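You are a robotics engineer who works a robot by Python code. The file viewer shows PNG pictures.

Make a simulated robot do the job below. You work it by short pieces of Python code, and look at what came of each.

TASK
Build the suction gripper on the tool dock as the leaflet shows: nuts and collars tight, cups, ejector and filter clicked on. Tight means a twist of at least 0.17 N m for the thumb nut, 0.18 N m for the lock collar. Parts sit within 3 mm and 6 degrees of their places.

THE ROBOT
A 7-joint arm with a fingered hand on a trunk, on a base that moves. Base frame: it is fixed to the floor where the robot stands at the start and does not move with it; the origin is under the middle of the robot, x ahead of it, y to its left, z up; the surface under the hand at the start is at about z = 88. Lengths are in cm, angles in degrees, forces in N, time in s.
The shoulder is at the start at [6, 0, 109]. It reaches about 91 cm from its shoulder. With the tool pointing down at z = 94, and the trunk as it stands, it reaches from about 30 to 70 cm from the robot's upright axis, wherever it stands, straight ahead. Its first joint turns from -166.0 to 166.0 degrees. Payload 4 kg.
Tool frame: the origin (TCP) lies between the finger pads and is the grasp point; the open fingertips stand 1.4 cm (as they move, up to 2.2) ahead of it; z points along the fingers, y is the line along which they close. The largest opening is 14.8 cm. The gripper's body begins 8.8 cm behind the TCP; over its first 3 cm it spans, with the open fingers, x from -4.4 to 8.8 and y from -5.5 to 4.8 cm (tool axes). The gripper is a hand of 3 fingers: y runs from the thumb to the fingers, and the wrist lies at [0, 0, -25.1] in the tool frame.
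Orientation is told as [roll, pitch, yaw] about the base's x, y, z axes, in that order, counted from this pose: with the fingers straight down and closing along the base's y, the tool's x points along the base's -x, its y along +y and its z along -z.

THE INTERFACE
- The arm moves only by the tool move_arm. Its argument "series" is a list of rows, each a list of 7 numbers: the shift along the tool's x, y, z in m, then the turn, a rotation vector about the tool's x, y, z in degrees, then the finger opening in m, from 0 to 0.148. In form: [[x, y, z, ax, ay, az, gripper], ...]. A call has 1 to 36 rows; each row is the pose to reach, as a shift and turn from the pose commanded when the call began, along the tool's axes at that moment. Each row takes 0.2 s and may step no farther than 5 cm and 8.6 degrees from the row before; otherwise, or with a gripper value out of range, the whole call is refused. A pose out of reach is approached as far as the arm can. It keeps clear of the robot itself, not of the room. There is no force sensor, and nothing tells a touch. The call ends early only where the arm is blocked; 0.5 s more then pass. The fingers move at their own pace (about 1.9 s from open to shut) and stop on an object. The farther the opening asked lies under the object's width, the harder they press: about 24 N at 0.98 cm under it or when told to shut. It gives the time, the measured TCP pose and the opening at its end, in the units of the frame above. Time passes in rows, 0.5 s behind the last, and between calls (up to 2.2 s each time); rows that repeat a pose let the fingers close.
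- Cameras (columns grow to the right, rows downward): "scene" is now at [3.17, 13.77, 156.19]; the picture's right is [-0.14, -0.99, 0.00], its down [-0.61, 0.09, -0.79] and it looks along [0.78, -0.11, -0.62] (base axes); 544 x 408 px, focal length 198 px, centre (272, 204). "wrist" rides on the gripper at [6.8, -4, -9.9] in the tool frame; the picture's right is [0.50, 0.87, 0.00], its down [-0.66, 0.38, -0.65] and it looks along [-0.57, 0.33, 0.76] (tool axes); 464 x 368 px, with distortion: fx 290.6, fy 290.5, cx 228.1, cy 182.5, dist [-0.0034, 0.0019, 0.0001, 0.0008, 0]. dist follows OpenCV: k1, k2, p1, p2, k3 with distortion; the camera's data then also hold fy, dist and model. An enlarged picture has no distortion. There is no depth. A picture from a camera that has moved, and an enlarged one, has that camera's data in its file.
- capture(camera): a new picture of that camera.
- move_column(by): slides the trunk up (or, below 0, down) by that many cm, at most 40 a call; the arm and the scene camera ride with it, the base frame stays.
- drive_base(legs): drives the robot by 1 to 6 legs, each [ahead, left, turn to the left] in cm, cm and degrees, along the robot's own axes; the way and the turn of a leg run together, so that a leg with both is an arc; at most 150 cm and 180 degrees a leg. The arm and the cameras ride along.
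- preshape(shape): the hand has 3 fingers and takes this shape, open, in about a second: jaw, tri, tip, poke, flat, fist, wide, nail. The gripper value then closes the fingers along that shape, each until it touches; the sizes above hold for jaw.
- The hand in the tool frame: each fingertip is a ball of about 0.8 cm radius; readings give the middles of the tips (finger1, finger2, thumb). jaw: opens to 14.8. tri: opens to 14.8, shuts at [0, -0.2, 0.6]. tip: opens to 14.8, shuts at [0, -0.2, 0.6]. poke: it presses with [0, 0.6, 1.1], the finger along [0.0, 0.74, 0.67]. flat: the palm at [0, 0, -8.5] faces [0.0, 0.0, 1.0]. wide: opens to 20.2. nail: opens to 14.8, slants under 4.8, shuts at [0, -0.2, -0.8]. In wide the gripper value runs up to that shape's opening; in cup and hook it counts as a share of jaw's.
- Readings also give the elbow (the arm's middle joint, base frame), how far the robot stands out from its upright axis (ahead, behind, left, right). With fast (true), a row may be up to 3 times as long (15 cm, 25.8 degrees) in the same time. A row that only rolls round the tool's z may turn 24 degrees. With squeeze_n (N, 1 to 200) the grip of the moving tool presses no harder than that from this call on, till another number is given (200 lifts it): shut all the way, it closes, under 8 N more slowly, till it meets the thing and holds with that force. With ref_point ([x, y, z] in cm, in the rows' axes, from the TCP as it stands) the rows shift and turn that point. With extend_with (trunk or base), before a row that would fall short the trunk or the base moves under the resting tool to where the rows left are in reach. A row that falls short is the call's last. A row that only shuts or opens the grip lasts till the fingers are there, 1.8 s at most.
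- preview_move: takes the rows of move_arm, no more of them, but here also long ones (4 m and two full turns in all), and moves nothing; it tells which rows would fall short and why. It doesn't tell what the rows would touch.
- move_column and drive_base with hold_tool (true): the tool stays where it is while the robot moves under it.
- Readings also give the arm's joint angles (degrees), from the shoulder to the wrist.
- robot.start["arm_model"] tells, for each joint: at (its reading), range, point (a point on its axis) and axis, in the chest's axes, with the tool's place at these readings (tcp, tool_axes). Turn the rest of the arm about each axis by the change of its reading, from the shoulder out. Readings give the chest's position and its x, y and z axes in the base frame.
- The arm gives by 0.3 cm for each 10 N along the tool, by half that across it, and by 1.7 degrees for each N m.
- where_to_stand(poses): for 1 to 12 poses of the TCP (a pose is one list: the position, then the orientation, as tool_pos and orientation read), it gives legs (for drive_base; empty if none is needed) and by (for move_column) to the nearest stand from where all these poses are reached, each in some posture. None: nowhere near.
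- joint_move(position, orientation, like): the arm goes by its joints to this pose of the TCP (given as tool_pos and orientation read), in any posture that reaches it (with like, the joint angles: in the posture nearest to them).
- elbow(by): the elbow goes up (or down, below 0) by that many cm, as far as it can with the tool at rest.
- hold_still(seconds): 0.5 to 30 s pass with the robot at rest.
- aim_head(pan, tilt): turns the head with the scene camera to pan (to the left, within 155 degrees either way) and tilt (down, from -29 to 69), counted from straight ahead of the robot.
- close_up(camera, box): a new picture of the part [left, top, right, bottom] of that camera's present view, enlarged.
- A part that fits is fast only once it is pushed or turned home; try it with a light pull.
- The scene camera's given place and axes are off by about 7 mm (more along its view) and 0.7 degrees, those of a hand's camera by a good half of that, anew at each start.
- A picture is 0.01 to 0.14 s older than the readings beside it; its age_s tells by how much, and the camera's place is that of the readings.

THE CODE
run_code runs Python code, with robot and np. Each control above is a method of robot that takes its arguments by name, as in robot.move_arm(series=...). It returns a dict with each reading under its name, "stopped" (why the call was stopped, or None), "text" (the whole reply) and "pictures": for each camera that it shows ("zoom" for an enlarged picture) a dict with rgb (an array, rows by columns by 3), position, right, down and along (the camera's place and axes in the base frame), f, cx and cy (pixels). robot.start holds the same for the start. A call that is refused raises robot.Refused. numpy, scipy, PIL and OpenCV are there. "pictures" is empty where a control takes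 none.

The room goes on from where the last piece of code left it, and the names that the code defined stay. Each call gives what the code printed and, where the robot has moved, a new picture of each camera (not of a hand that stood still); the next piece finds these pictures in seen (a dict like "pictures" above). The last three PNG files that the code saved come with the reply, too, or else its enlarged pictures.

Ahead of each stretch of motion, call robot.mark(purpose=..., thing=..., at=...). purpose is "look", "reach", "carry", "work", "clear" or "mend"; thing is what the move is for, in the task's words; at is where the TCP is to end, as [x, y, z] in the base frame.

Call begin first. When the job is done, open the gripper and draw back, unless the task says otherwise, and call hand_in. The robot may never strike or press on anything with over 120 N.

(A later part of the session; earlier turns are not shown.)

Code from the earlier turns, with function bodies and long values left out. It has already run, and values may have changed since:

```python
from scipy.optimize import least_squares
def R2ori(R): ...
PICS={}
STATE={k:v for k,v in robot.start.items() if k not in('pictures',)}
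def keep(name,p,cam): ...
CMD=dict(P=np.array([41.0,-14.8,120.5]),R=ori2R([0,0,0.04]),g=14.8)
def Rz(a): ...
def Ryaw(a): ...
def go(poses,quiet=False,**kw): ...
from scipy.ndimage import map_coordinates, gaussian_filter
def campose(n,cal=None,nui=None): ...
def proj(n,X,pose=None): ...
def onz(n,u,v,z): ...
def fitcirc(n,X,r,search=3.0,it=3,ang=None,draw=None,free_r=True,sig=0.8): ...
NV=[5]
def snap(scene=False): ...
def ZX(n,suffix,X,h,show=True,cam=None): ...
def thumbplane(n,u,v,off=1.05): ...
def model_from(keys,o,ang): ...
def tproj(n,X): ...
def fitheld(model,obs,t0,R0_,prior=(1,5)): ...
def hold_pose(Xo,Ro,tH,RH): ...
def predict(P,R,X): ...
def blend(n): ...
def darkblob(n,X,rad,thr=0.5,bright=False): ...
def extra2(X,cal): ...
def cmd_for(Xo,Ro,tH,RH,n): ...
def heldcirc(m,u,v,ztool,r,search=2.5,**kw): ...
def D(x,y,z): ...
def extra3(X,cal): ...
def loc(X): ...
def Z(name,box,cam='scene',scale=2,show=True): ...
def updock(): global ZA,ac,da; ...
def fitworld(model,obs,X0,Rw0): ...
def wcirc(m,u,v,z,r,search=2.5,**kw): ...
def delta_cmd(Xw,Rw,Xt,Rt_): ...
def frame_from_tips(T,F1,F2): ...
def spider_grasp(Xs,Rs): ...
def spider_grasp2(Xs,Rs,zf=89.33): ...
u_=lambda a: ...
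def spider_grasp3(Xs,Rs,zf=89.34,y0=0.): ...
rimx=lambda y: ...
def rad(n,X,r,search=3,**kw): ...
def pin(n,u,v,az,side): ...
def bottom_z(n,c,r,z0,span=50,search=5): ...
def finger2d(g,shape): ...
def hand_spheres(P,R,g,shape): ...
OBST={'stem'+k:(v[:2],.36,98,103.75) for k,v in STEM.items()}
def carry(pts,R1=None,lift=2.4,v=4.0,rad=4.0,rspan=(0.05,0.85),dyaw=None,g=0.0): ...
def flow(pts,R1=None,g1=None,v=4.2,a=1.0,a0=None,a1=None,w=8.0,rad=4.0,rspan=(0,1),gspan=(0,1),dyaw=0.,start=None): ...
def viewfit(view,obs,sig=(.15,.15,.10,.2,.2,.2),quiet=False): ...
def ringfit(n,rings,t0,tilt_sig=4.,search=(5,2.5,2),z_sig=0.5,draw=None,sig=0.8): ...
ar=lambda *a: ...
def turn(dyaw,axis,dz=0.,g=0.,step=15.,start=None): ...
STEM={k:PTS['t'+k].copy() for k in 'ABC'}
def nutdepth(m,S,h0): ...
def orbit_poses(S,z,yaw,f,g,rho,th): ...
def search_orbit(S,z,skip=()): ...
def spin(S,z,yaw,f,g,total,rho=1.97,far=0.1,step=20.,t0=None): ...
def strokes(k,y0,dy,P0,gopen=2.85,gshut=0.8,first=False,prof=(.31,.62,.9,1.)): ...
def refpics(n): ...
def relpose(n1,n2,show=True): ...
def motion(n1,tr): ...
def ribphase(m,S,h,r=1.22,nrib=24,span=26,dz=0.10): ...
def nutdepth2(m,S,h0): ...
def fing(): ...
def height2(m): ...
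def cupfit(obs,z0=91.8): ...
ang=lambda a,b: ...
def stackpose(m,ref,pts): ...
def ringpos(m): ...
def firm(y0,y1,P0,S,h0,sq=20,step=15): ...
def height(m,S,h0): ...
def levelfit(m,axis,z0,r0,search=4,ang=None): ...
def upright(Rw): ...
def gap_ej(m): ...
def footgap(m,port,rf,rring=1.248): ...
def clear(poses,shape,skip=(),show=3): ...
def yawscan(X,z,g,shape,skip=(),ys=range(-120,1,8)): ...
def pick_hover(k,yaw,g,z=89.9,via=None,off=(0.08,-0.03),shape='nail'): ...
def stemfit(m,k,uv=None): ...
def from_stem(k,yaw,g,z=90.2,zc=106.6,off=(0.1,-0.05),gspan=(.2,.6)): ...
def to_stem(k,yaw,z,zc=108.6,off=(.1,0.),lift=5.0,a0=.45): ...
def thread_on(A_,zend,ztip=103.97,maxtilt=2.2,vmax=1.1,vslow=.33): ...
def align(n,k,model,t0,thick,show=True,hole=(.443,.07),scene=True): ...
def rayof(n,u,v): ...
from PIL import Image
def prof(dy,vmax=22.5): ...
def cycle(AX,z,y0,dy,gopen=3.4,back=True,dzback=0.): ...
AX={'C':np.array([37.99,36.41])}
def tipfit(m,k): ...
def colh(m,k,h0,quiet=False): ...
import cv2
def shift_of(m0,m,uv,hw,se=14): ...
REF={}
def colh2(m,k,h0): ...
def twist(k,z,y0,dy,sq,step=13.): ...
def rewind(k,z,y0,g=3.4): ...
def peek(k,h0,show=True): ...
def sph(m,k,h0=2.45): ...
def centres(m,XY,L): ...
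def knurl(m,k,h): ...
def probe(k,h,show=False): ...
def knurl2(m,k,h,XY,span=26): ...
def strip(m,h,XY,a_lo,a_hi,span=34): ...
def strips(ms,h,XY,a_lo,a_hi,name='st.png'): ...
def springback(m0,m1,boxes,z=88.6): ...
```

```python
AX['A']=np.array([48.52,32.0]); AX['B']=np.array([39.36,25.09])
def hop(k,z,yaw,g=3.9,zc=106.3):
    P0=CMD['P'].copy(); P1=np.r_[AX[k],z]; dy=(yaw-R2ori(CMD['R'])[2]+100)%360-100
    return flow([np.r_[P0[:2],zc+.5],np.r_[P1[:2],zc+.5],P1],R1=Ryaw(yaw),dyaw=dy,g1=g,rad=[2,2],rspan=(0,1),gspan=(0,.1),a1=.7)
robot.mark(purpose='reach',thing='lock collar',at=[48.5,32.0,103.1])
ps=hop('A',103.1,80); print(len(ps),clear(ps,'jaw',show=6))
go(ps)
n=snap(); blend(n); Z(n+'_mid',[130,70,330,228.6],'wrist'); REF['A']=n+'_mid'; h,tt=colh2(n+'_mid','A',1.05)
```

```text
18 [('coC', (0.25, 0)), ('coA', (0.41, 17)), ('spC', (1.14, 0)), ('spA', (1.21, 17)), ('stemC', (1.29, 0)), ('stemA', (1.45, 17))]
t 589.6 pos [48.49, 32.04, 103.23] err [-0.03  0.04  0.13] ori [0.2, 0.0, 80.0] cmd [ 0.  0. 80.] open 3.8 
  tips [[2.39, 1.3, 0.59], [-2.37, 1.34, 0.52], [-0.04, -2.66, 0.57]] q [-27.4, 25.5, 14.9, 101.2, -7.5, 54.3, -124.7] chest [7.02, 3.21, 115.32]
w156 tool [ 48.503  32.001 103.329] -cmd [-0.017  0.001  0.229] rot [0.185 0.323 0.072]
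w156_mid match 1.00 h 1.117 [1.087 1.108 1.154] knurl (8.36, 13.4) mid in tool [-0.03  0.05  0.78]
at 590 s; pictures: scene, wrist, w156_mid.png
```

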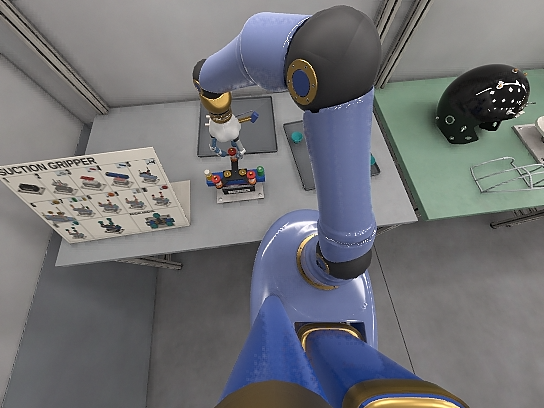

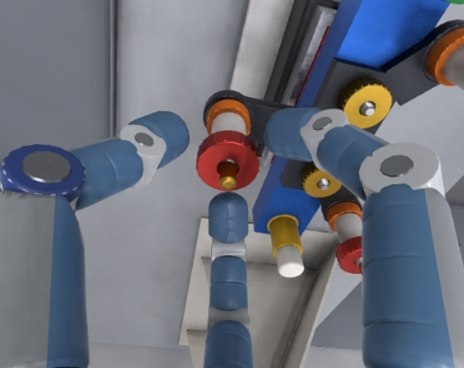

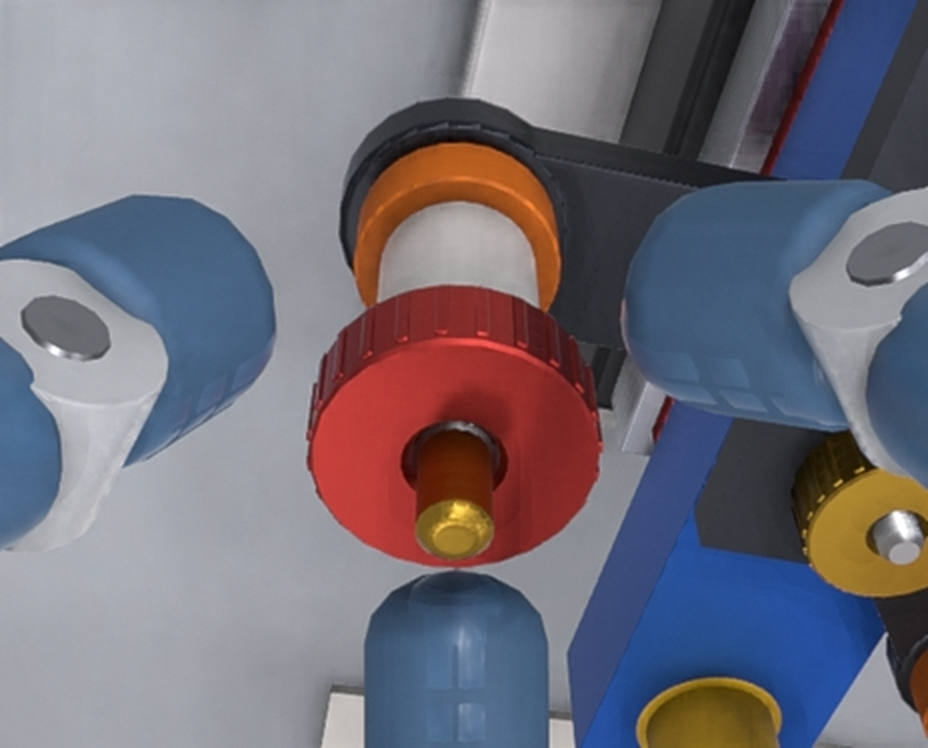

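```python
robot.mark(purpose='work',thing='lock collar',at=[48.5,32.0,102.7])
z=103.03
for i in range(3):
    c,z=cycle(AX['A'],z,80,260); go(c,squeeze_n=11,quiet=True)
    n=snap(); blend(n); Z(n+'_mid',[130,70,330,228.6],'wrist',show=(i==2)); hprev=h; h,tt=colh2(n+'_mid','A',hprev+.09); print(STATE['time'],STATE['joint angles'])
    if abs(h-hprev-.09)>.05 or h>1.36: break
```

```text
w157 tool [ 48.387  32.141 103.127] -cmd [-0.133  0.141  0.188] rot [-0.029  0.021  0.133]
w157_mid match 0.97 h 1.198 [1.175 1.193 1.227] knurl (5.07, 13.1) mid in tool [ 0.   -0.02  0.69]
597.3 [-27.9, 25.5, 14.6, 101.5, -7.7, 53.9, -124.5]
w158 tool [ 48.313  32.178 102.896] -cmd [-0.207  0.178  0.046] rot [0.118 0.01  0.1  ]
w158_mid match 0.94 h 1.290 [1.259 1.285 1.326] knurl (0.83, 10.5) mid in tool [-0.08 -0.02  0.64]
604.8 [-27.7, 25.6, 14.9, 101.7, -8.0, 53.7, -124.2]
w159 tool [ 48.433  32.116 102.84 ] -cmd [-0.087  0.116  0.081] rot [-0.054 -0.068  0.362]
Traceback (most recent call last):
  File "code233", line 6, in <module>
    n=snap(); blend(n); Z(n+'_mid',[130,70,330,228.6],'wrist',show=(i==2)); hprev=h; h,tt=colh2(n+'_mid','A',hprev+.09); print(STATE['time'],STATE['joint angles'])
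                                                                                          ~~~~~^^^^^^^^^^^^^^^^^^^^^^^^
  File "code221", line 10, in colh2
    m0=REF[k]; t0,sh,X,a0,C0=tipfit(m0,k); t0=np.r_[(t0[:2]+X[:2])/2,103.9]; uv=np.array(proj(m0,t0)).ravel(); d,sc=shift_of(m0,m,uv,(15,11)); S=STEM[k]
                                                                                                                    ~~~~~~~~^^^^^^^^^^^^^^^^^
  File "code221", line 7, in shift_of
    return np.array([i-se+q(*r[j,i-1:i+2]),j-oy+q(*r[j-1:j+2,i])]),float(r.max())
                                                ~^^^^^^^^^^^^^^^
TypeError: shift_of.<locals>.<lambda>() missing 1 required positional argument: 'z'
at 612 s; pictures: scene, wrist, w159_mid.png
```

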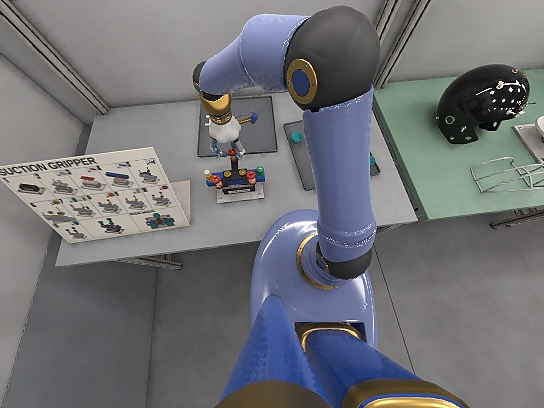

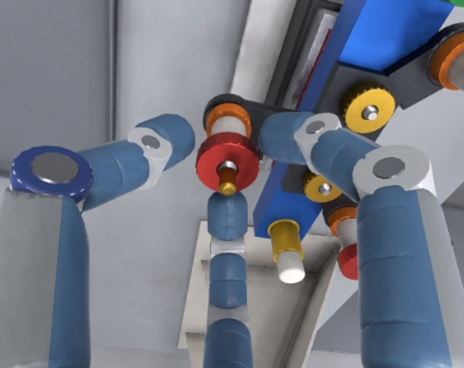

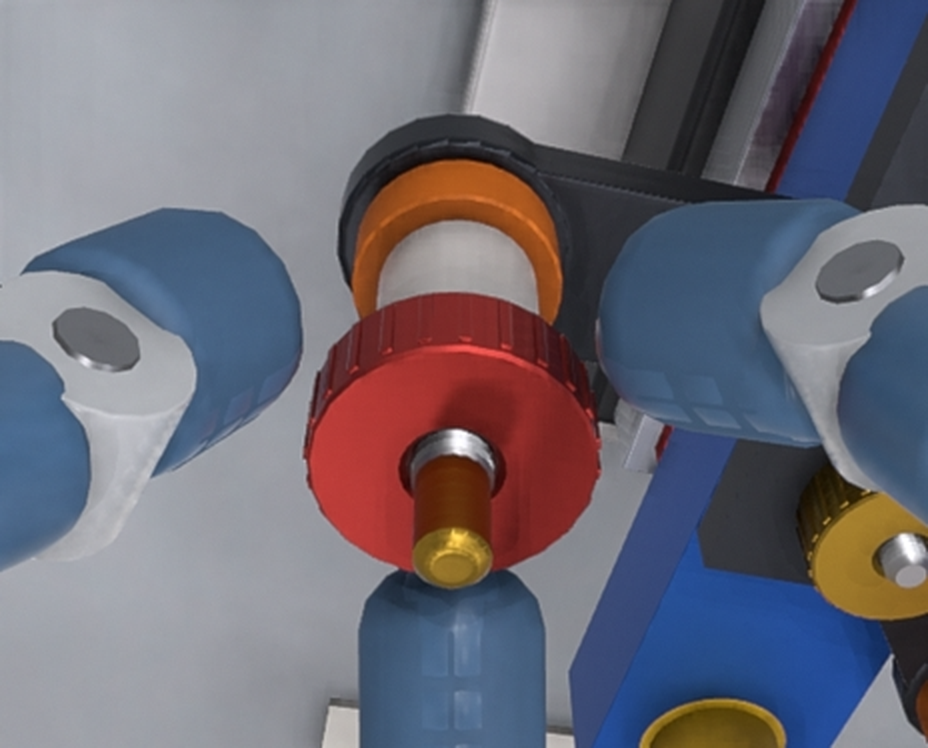

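```python
shift_of.__defaults__=(26,)
h,tt=colh2('w159_mid','A',1.38)
def seat(k,z,y0,first=50,step=24,maxdy=250,sq=200):
    P=np.r_[AX[k],z]; y=y0-first; m=int(np.ceil(first/14))
    go([(P,Ryaw(y0),0.)]+[(P,Ryaw(y0-first*j/m),0.) for j in range(1,m+1)],squeeze_n=sq,quiet=True)
    while True:
        az,e=probe(k,1.41)
        if az[:2].mean()<-9 or np.ptp(az)>25 or np.linalg.norm(e[:2])>.35 or y0-y+step>maxdy: return y
        go([(P,Ryaw(y-step/2),0.),(P,Ryaw(y-step),0.)],quiet=True); y-=step
if h<1.40: y=seat('A',102.72,80,first=40)
```

```text
w159_mid match 0.93 h 1.371 [1.345 1.367 1.402] knurl (14.37, 10.2) mid in tool [-0.03  0.04  0.65]
w160 yaw 40 read 39.9 r [1.74 1.9  1.84] az [-2.  -4.9 -0.6] err [-0.1   0.02  0.01] knurl ((12.24, 19.2), array([-0.1 ,  0.07]), array([48.47, 32.14]))
w161 yaw 16 read 15.8 r [1.74 1.88 1.84] az [-2.  -2.6 -0.6] err [-0.14  0.03  0.  ] knurl ((1.36, 17.3), array([-0.13,  0.06]), array([48.56, 32.12]))
w162 yaw -8 read -8.1 r [1.7  1.88 1.84] az [-0.7 -2.6 -0.6] err [-0.13  0.05  0.  ] knurl ((7.87, 22.8), array([-0.13,  0.06]), array([48.57, 32.08]))
w163 yaw -32 read -31.8 r [1.7  1.88 1.87] az [-0.7 -2.6 -0.6] err [-0.22  0.12 -0.1 ] knurl ((14.07, 12.8), array([-0.13,  0.05]), array([48.55, 32.08]))
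w164 yaw -56 read -56.0 r [1.7  1.88 1.87] az [-0.7 -2.6 -0.6] err [-0.2  0.1 -0.1] knurl ((6.69, 8.5), array([-0.13,  0.03]), array([48.56, 31.97]))
w165 yaw -80 read -79.7 r [1.73 1.85 1.87] az [-8.6 -4.6 -0.6] err [-0.06  0.12  0.03] knurl ((4.66, 7.2), array([-0.12,  0.02]), array([48.52, 31.92]))
w166 yaw -104 read -103.3 r [1.64 1.82 1.8 ] az [-13.7  -9.6   1.3] err [-0.02  0.12  0.  ] knurl ((4.49, 2.0), array([-0.14,  0.03]), array([48.51, 31.91]))
at 619 s; pictures: scene, wrist, 1079_zoom.png, 1082_zoom.png, 1085_zoom.png
```

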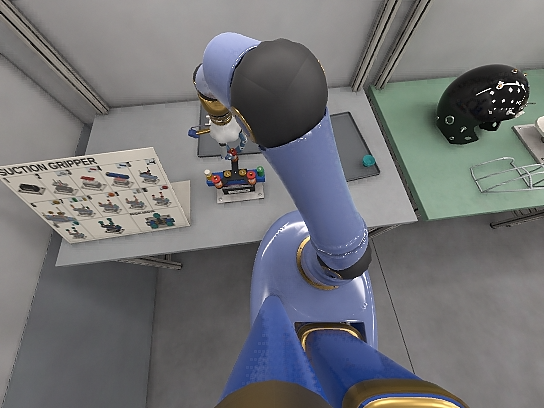

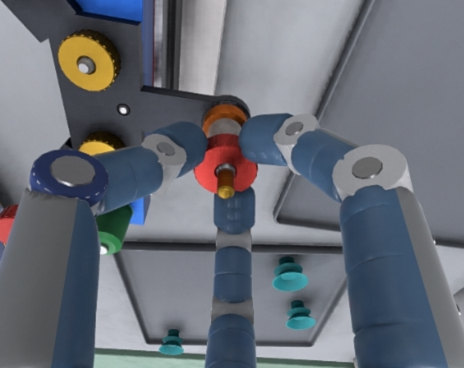

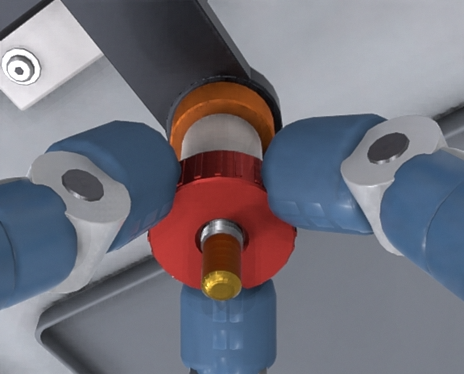

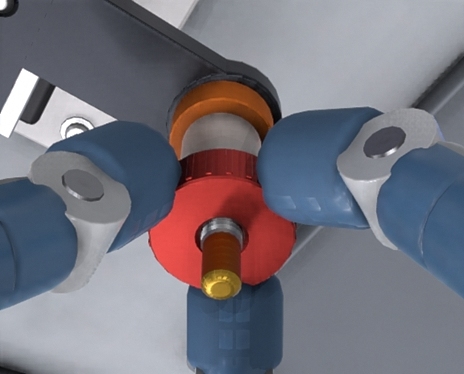

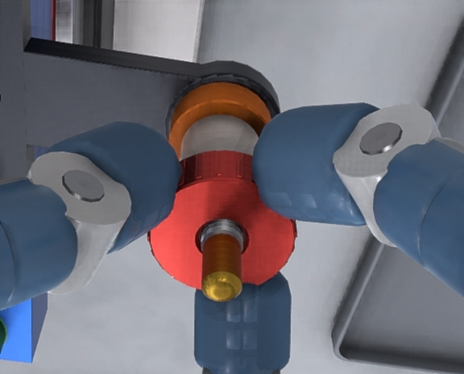

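```python
go([(CMD['P'].copy(),CMD['R'],3.9)],quiet=True); probe('A',1.42,show=True)
springback('w166','w167',[(0,0,50,110),(180,0,464,95),(330,95,464,140),(120,240,200,360),(262,200,335,360)])
strips(['w164_mid','w165_mid','w166_mid','w167_mid'],1.42,np.array([48.52,31.93]),75,185)
colh('w167_mid','A',1.42)
```

```text
w167 yaw -104 read -103.9 r [2.7  2.74 2.69] az [-2.9 -0.2  1.3] err [-0.03  0.16  0.07] knurl ((4.24, 7.6), array([-0.06, -0.03]), array([48.44, 32.05]))
pts 135 scene turned 0.572 +- 0.011 deg shift [-0.024  0.069] -> twist 0.34 N m
w167_mid tip [48.442 32.049] [-0.006  0.023] 0.85 above collar [1.447 1.299 1.429] knurl (4.27, 6.7) collar mid in tool [-0.06 -0.03  0.67]
at 620 s; pictures: scene, wrist, w167_mid.png, st.png
```

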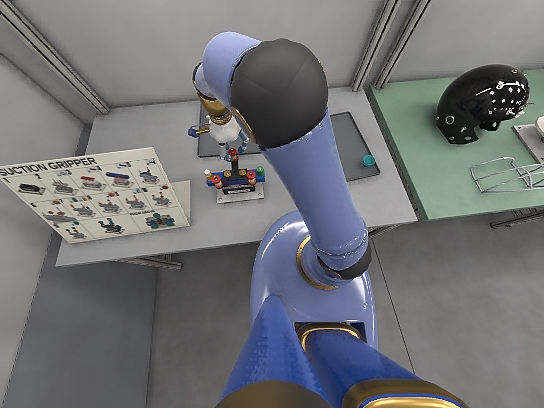

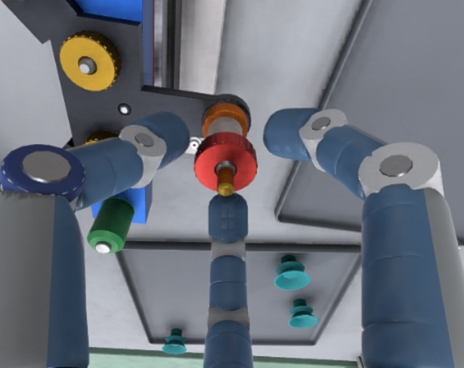

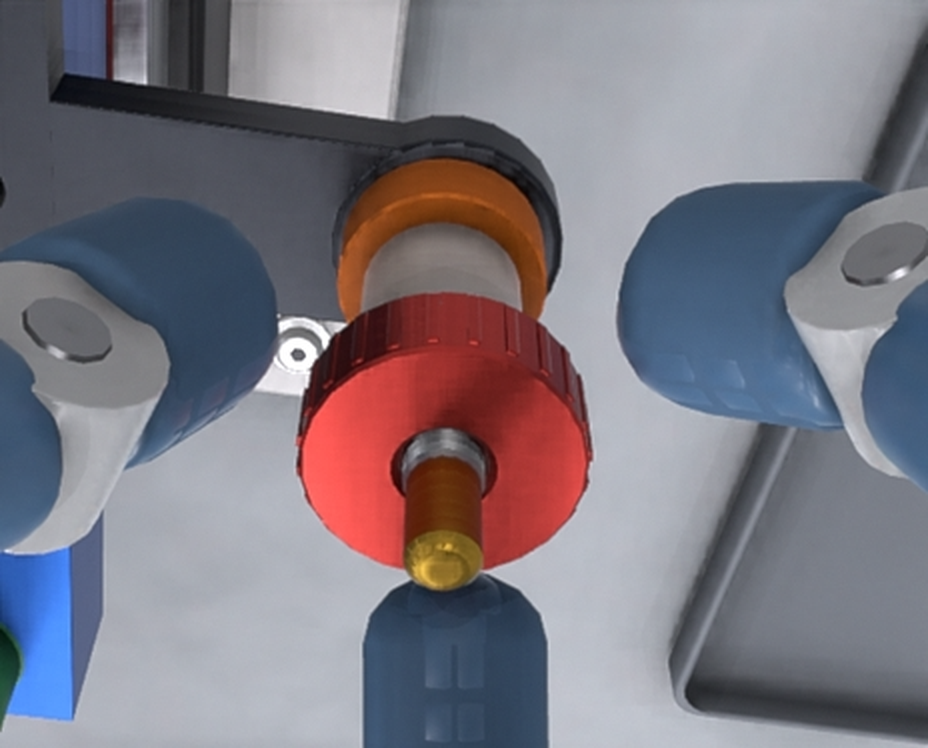

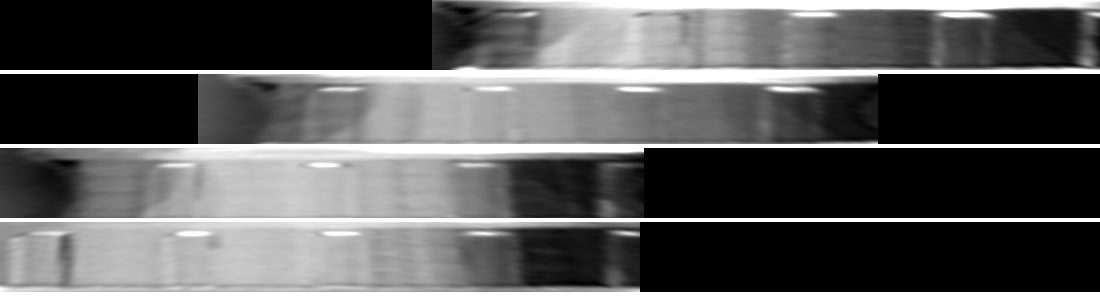

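```python
OBST['ejector']=(OBST['ejector'][0],1.2,97.6,100.7); OBST['ejcap']=(OBST['ejector'][0],.85,97.6,101.2)
for k in 'AC': OBST['co'+k]=(STEM[k][:2].copy(),1.42,101.6,102.56)
robot.mark(purpose='reach',thing='lock collar',at=[39.4,25.1,103.0])
ps=hop('B',103.0,30); print(len(ps),clear(ps,'jaw',show=6))
go(ps)
n=snap(); blend(n); Z(n+'_mid',[130,70,330,228.6],'wrist'); REF['B']=n+'_mid'; h,tt=colh2(n+'_mid','B',1.12)
```

```text
19 [('coA', (0.37, 0)), ('coB', (0.39, 17)), ('ejcap', (0.78, 18)), ('ejector', (1.01, 18)), ('spB', (1.15, 18)), ('spA', (1.22, 0))]
t 624.4 pos [39.39, 25.13, 103.09] err [0.03 0.04 0.09] ori [0.0, 0.0, 29.9] cmd [ 0.  0. 30.] open 3.87 
  tips [[2.39, 1.36, 0.54], [-2.37, 1.38, 0.64], [0.06, -2.69, 0.67]] q [-42.4, 8.5, -2.5, 125.8, 0.5, 45.7, -80.4] chest [7.04, 3.05, 115.48]
w168 tool [ 39.243  25.13  103.228] -cmd [-0.117  0.04   0.228] rot [ 0.053 -0.027  0.005]
w168_mid match 1.00 h 1.079 [1.058 1.072 1.106] knurl (8.0, 9.0) mid in tool [0.05 0.05 0.63]
at 624 s; pictures: scene, wrist, w168_mid.png
```

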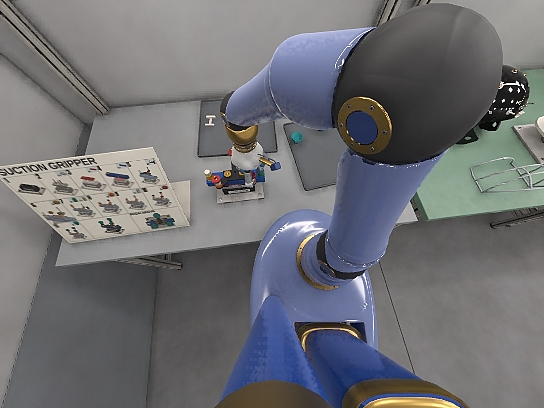

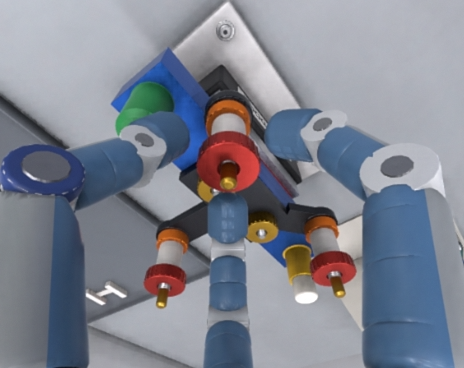

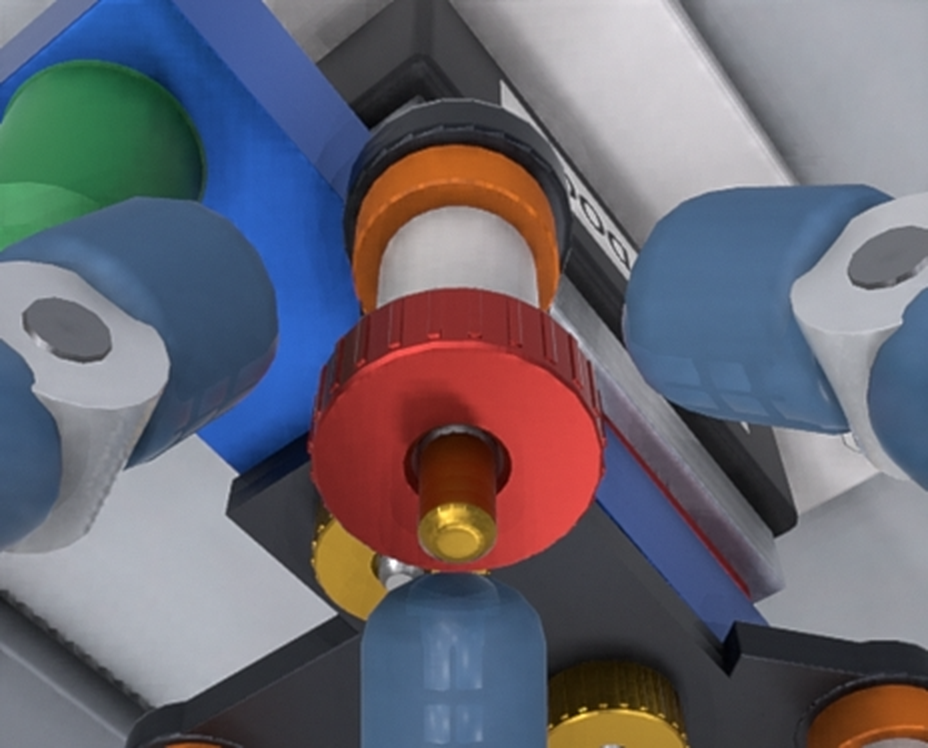

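```python
AX['B']=np.array([39.32,25.10])
robot.mark(purpose='work',thing='lock collar',at=[39.3,25.1,102.7])
c,z=cycle(AX['B'],103.0,30,220,back=False); c+=[(np.r_[AX['B'],z],Ryaw(-190+270*f),3.4) for f in prof(270)]
print(clear(c,'jaw',skip=('coB','stemB','spB')))
go(c,squeeze_n=11,quiet=True)
n=snap(); blend(n); Z(n+'_mid',[130,70,330,228.6],'wrist',show=False); REF['B']=n+'_mid'; h,tt=colh2(n+'_mid','B',1.17)
for i in range(2):
    c,z=cycle(AX['B'],z,80,270); go(c,quiet=True)
    n=snap(); blend(n); Z(n+'_mid',[130,70,330,228.6],'wrist',show=(i==1)); hprev=h; h,tt=colh2(n+'_mid','B',hprev+.09); print(STATE['time'])
    if abs(h-hprev-.09)>.05 or h>1.35: break
```

```text
[('ejcap', (0.59, 12)), ('ejector', (0.86, 18)), ('nutR', (2.1, 22))]
w169 tool [ 39.181  25.299 103.14 ] -cmd [-0.139  0.199  0.216] rot [-0.027  0.277  0.374]
w169_mid match 1.00 h 1.164 [1.143 1.161 1.19 ] knurl (1.45, 21.1) mid in tool [ 0.04 -0.11  0.64]
w170 tool [ 39.219  25.272 103.016] -cmd [-0.101  0.172  0.186] rot [-0.155  0.133  0.278]
w170_mid match 0.94 h 1.261 [1.232 1.257 1.293] knurl (6.09, 25.5) mid in tool [ 0.01 -0.08  0.59]
639.1
w171 tool [ 39.109  25.287 102.865] -cmd [-0.211  0.187  0.129] rot [0.163 0.289 0.065]
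w171_mid match 0.94 h 1.359 [1.331 1.354 1.393] knurl (10.89, 20.2) mid in tool [-0.02 -0.07  0.62]
646.4
at 646 s; pictures: scene, wrist, w171_mid.png
```

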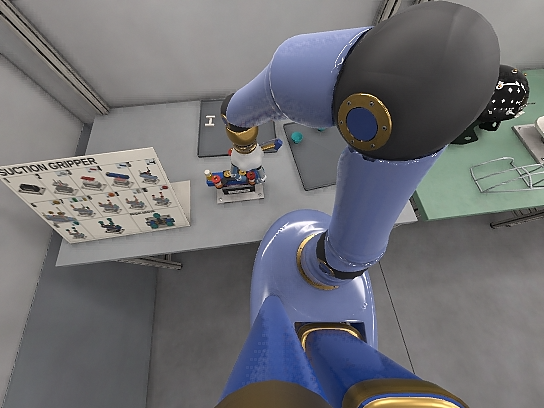

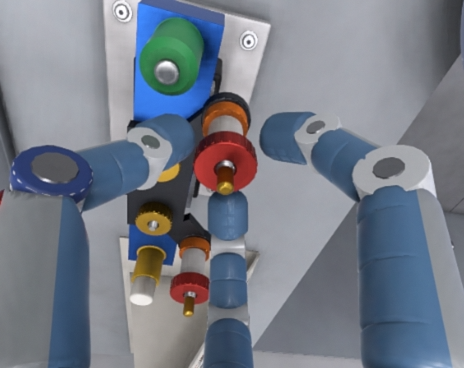

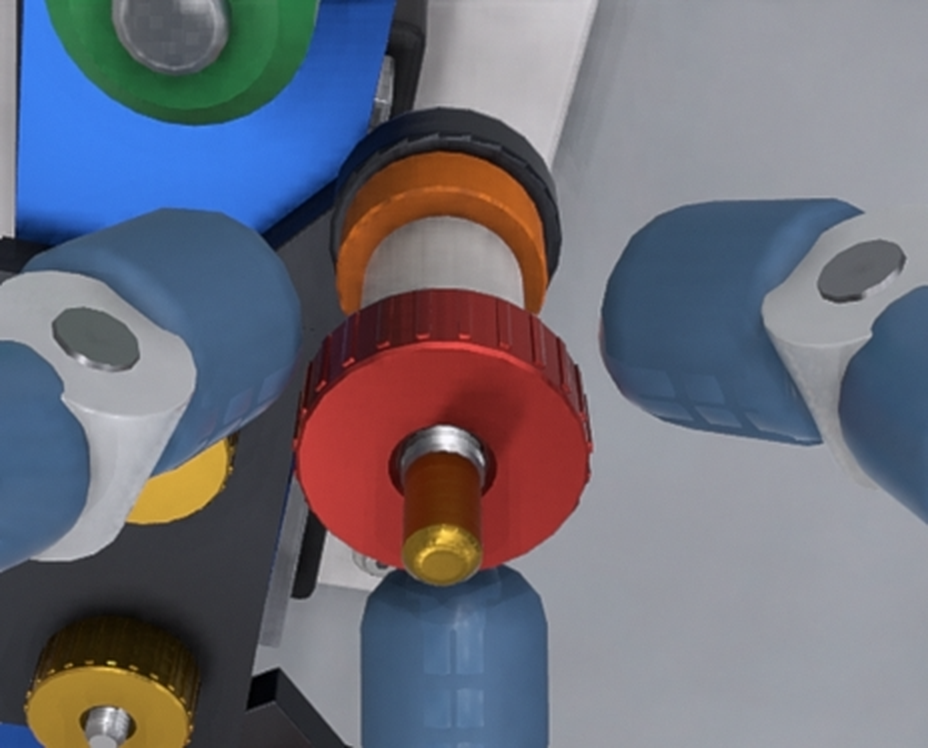

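```python
AX['B']=np.array([39.36,25.10])
y=seat('B',102.72,80,first=150,step=20,maxdy=272)
```

```text
w172 yaw -70 read -70.0 r [1.77 1.89 1.88] az [-0.5  0.2  0.3] err [0.02 0.08 0.  ] knurl ((14.42, 0.4), array([-0.14, -0.02]), array([39.38, 25.04]))
w173 yaw -90 read -89.7 r [1.77 1.93 1.79] az [-0.5 -1.9 -0.3] err [ 0.03  0.06 -0.03] knurl ((8.53, 7.6), array([-0.14, -0.02]), array([39.36, 25.  ]))
w174 yaw -110 read -109.5 r [1.78 1.92 1.79] az [-5.  -7.6 -0.3] err [-0.09  0.13 -0.1 ] knurl ((7.87, 7.2), array([-0.08, -0.04]), array([39.27, 25.11]))
w175 yaw -130 read -129.7 r [1.79 1.82 1.84] az [-11.1   9.1   0.9] err [-0.19  0.   -0.01] knurl ((11.37, 3.5), array([-0.03,  0.05]), array([39.32, 25.05]))
w176 yaw -150 read -149.6 r [1.97 1.77 1.73] az [-15.   -2.1  -1.7] err [-0.23  0.05  0.03] knurl ((0.38, 9.6), array([0.06, 0.14]), array([39.39, 25.03]))
w177 yaw -170 read -169.8 r [1.8  1.96 1.73] az [11.8 -8.6 -1.7] err [0.13 0.1  0.06] knurl ((7.22, 20.0), array([-0.17,  0.08]), array([39.27, 25.05]))
w178 yaw 170 read 170.8 r [1.72 2.03 1.77] az [ -0.5 -16.4  -1.6] err [0.16 0.06 0.07] knurl ((1.96, 12.5), array([-0.23,  0.08]), array([39.19, 25.1 ]))
at 655 s; pictures: scene, wrist, 1119_zoom.png, 1122_zoom.png, 1125_zoom.png
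```

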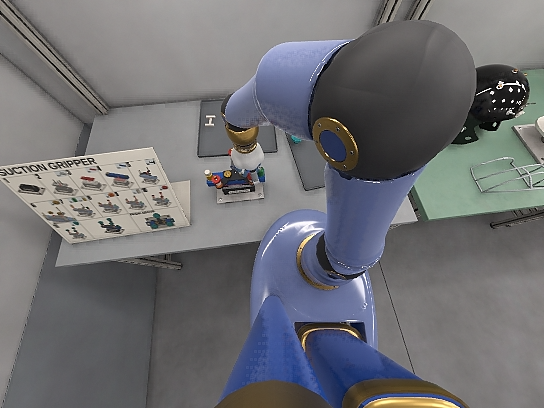

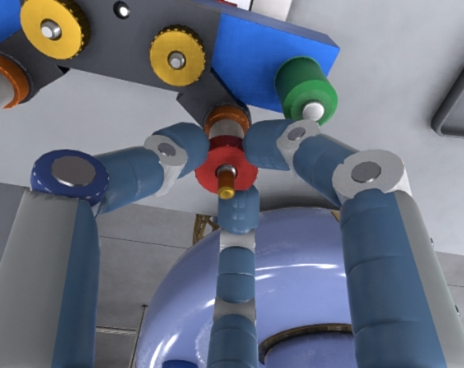

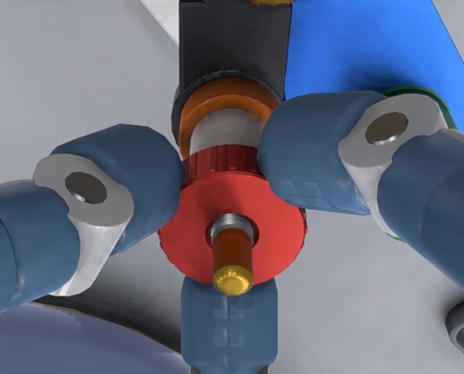

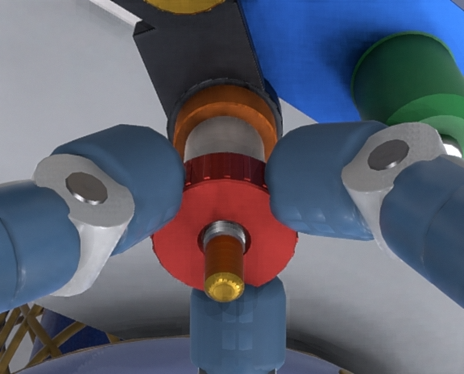

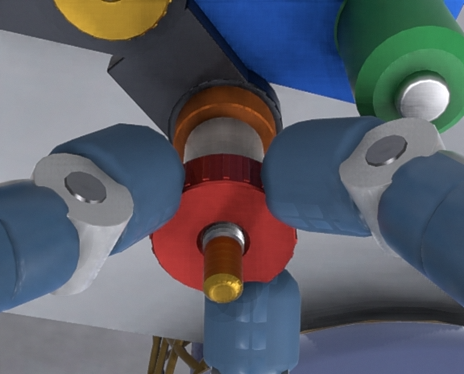

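```python
strips(['w%d_mid'%i for i in range(172,179)],1.42,np.array([39.32,25.06]),-15,175)
I=Image.open('st.png'); I.resize((I.width*2//3,I.height),Image.LANCZOS).save('st.png')
for i in range(172,179):
    try: colh('w%d_mid'%i,'B',1.42)
    except Exception as e: print(e)
```

```text
w172_mid tip [39.378 25.035] [-0.043  0.001] 0.62 above collar [1.414 1.409 1.51 ] knurl (12.86, 0.7) collar mid in tool [-0.14 -0.02  0.62]
w173_mid tip [39.364 24.997] [-0.008  0.003] 0.47 above collar [1.392 1.344 1.479] knurl (8.31, 5.5) collar mid in tool [-0.14 -0.02  0.56]
w174_mid tip [39.268 25.114] [0.004 0.014] 0.56 above collar [1.395 1.329 1.47 ] knurl (8.0, 4.7) collar mid in tool [-0.08 -0.04  0.55]
w175_mid tip [39.315 25.055] [0.011 0.025] 0.79 above collar [1.416 1.454 1.509] knurl (11.2, 8.7) collar mid in tool [-0.03  0.05  0.65]
w176_mid tip [39.394 25.03 ] [0.004 0.013] 0.62 above collar [1.403 1.443 1.49 ] knurl (0.35, 15.0) collar mid in tool [0.06 0.14 0.66]
w177_mid tip [39.27  25.055] [0.013 0.009] 0.61 above collar [1.402 1.43  1.471] knurl (7.18, 22.0) collar mid in tool [-0.17  0.08  0.66]
w178_mid tip [39.189 25.096] [ 0.03  -0.007] 0.58 above collar [1.413 1.441 1.488] knurl (1.98, 18.5) collar mid in tool [-0.23  0.08  0.68]
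at 655 s; pictures: st.png
```

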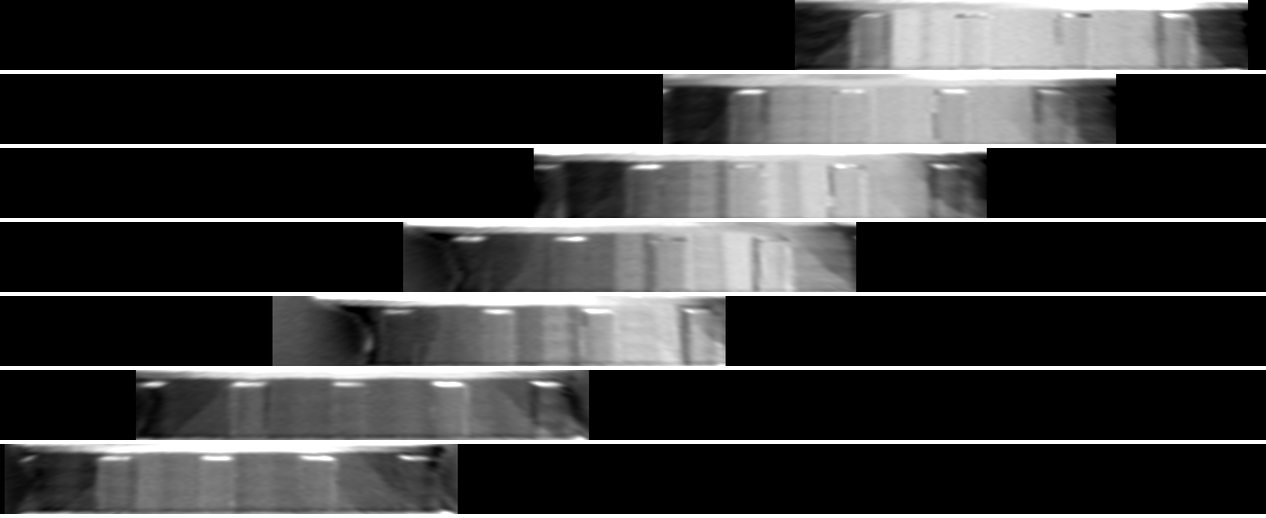

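```python
go([(CMD['P'].copy(),CMD['R'],3.5)],quiet=True); probe('B',1.42)
springback('w178','w179',[(345,0,464,140),(0,225,30,330),(110,215,200,368),(265,225,335,368)])
def loadtest(k,y0,z=102.72,steps=(10,10,8)):
    P=np.r_[AX[k],z]; go([(P,Ryaw(y0),0.)],squeeze_n=200,quiet=True); probe(k,1.42); ms=['w%d_mid'%NV[0]]; y=y0
    for s_ in steps:
        y-=s_; go([(P,Ryaw(y),0.)],quiet=True); az,e=probe(k,1.42); ms.append('w%d_mid'%NV[0])
        if np.ptp(az)>26 or np.linalg.norm(e[:2])>.35: break
    return ms,y
rewind('B',102.72,-140,g=3.5)
ms,y=loadtest('B',-140)
strips(['w179_mid']+ms,1.42,np.array([39.32,25.06]),0,110)
```

```text
w179 yaw 170 read 170.3 r [2.71 2.59 2.55] az [-1.8 -1.7  1.1] err [-0.1   0.    0.17] knurl ((3.75, 24.7), array([0.  , 0.05]), array([39.3 , 25.06]))
pts 116 scene turned 0.435 +- 0.011 deg shift [ 0.231 -0.062] -> twist 0.26 N m
w180 yaw -140 read -140.0 r [1.88 1.86 1.72] az [0.7 3.4 0.7] err [-0.1   0.12 -0.01] knurl ((4.82, 4.5), array([-0.09,  0.15]), array([39.38, 24.99]))
w181 yaw -150 read -150.0 r [1.92 1.86 1.72] az [-11.8  -6.3   0.7] err [-0.17  0.08  0.01] knurl ((5.47, 12.4), array([0.04, 0.17]), array([39.45, 25.03]))
w182 yaw -160 read -159.7 r [1.91 1.87 1.72] az [-14.8 -15.    0.7] err [-0.2   0.11  0.02] knurl ((4.87, 23.9), array([0.14, 0.2 ]), array([39.48, 25.03]))
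w183 yaw -168 read -167.4 r [1.8  1.87 1.72] az [-19.1 -12.    0.7] err [-0.04  0.13  0.05] knurl ((2.48, 21.3), array([-0.04,  0.17]), array([39.34, 25.  ]))
at 662 s; pictures: scene, wrist, st.png
```

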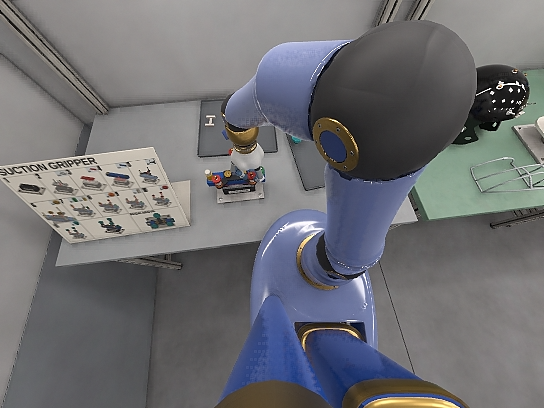

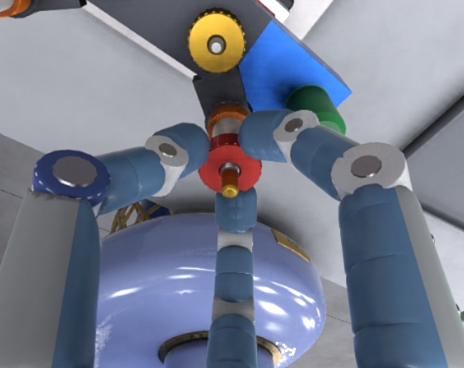

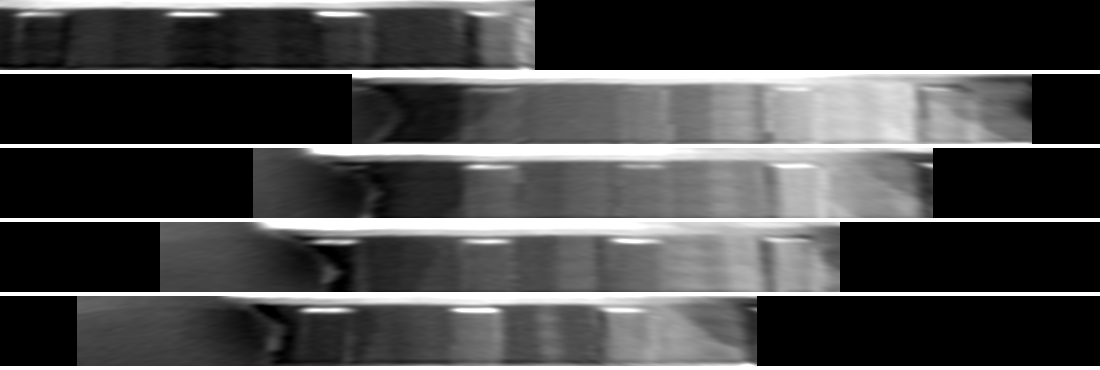

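```python
go([(CMD['P'].copy(),CMD['R'],3.9)],quiet=True); probe('B',1.42)
springback('w183','w184',[(355,0,464,140),(0,30,110,140),(110,215,200,368),(265,225,335,368)])
OBST['coB']=(STEM['B'][:2].copy(),1.42,101.6,102.56)
AX['A']=np.array([48.52,32.03])
robot.mark(purpose='reach',thing='lock collar',at=[48.5,32.0,102.7])
ps=hop('A',102.72,-40); print(len(ps),clear(ps,'jaw',show=4))
go(ps); probe('A',1.42); m0='w%d_mid'%NV[0]
robot.mark(purpose='work',thing='lock collar',at=[48.5,32.0,102.7])
ms,y=loadtest('A',-40)
strips([m0]+ms,1.42,np.array([48.48,32.02]),100,210)
```

```text
w184 yaw -168 read -168.0 r [2.66 2.79 2.74] az [-1.5  2.  -0.2] err [-0.13 -0.04 -0.04] knurl ((3.95, 19.8), array([-0.03,  0.02]), array([39.26, 25.06]))
pts 80 scene turned 0.403 +- 0.020 deg shift [ 0.051 -0.044] -> twist 0.24 N m
18 [('coB', (0.36, 0)), ('coA', (0.42, 17)), ('ejcap', (0.98, 0)), ('spA', (1.05, 17))]
t 667.7 pos [48.41, 31.99, 102.71] err [-0.11 -0.04 -0.01] ori [0.1, 0.0, -40.1] cmd [  0.   0. -40.] open 3.84 
  tips [[2.34, 1.27, 0.6], [-2.46, 1.31, 0.56], [-0.01, -2.74, 0.64]] q [-46.2, 25.4, -8.7, 101.7, 4.8, 53.3, -14.6] chest [7.07, 3.14, 115.35]
w185 yaw -40 read -40.1 r [2.66 2.79 2.74] az [-1.5  2.  -0.2] err [-0.11 -0.04 -0.01] knurl ((5.1, 22.9), array([-0.11, -0.02]), array([48.51, 31.96]))
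w186 yaw -40 read -40.1 r [1.75 1.8  2.06] az [ 1.  -0.7 -0.8] err [-0.08 -0.06 -0.04] knurl ((5.05, 11.9), array([-0.09, -0.02]), array([48.53, 31.94]))
w187 yaw -50 read -49.8 r [1.83 1.85 1.9 ] az [-5.8 -5.8  0.6] err [-0.02  0.06  0.  ] knurl ((5.71, 9.1), array([-0.1 ,  0.02]), array([48.58, 32.01]))
w188 yaw -60 read -59.7 r [1.73 1.8  1.9 ] az [-13.6  -6.9   0.6] err [-0.15  0.08 -0.01] knurl ((4.34, 8.1), array([-0.15, -0.04]), array([48.5 , 31.93]))
w189 yaw -68 read -67.6 r [1.64 1.8  1.9 ] az [-18.8 -12.7   0.6] err [-0.13  0.11 -0.05] knurl ((3.19, 10.7), array([-0.19, -0.05]), array([48.5 , 31.88]))
at 672 s; pictures: scene, wrist, st.png
```

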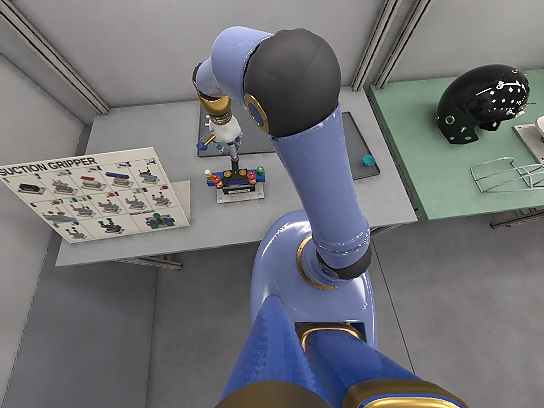

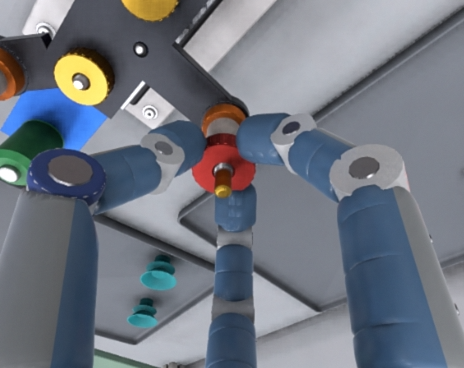

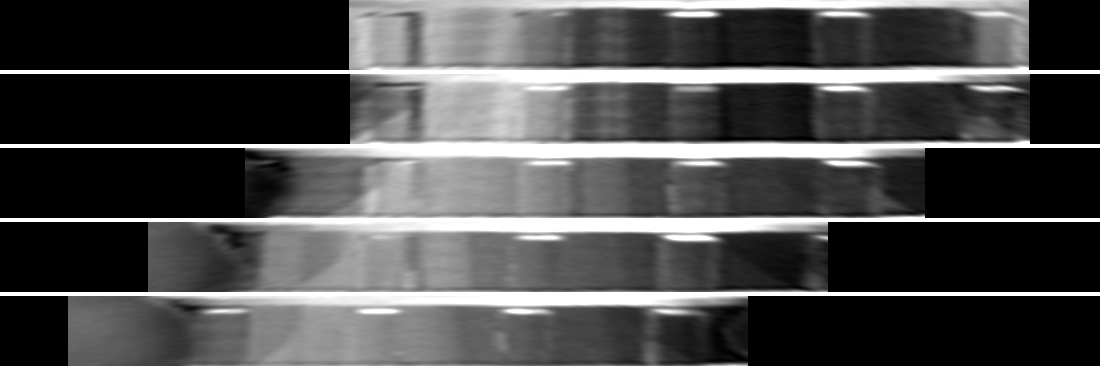

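```python
go([(CMD['P'].copy(),Ryaw(-78),0.)],quiet=True); az,e=probe('A',1.42)
strips(['w186_mid','w188_mid','w189_mid','w190_mid'],1.42,np.array([48.48,32.0]),90,200)
```

```text
w190 yaw -78 read -77.1 r [1.64 1.8  1.9 ] az [-18.8 -12.7   0.6] err [-0.1   0.1  -0.05] knurl ((10.13, 6.1), array([-0.19, -0.08]), array([48.46, 31.88]))
at 672 s; pictures: scene, wrist, st.png
```

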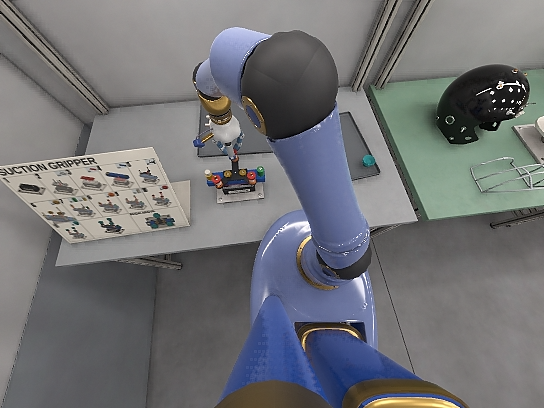

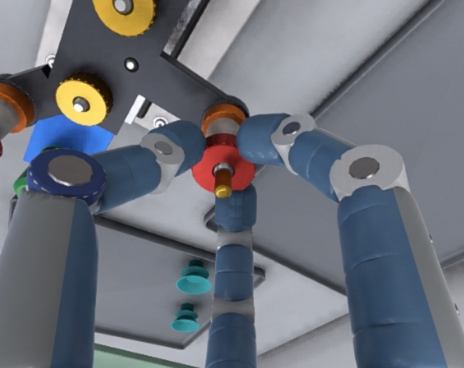

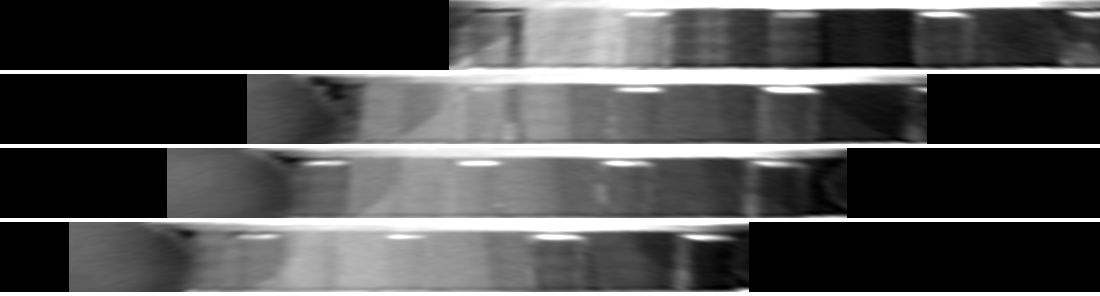

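```python
go([(CMD['P'].copy(),CMD['R'],4.0)],quiet=True); probe('A',1.42,show=True)
springback('w190','w191',[(215,0,464,100),(340,95,464,140),(120,235,205,360),(262,200,335,360)])
strips(['w189_mid','w190_mid','w191_mid'],1.42,np.array([48.48,32.0]),90,200)
keep('s191',robot.capture(camera='scene')['pictures']['scene'],'scene'); ZX('s191','cups',np.array([62,-6,90.]),60)
```

```text
w191 yaw -78 read -77.8 r [2.73 2.75 2.83] az [ 0.4  0.8 -1.6] err [-0.18  0.06  0.03] knurl ((12.25, 17.5), array([-0.1 ,  0.03]), array([48.49, 31.98]))
pts 150 scene turned 0.622 +- 0.010 deg shift [0.06  0.083] -> twist 0.37 N m
at 674 s; pictures: scene, wrist, w191_mid.png, st.png, s191_cups.png
```

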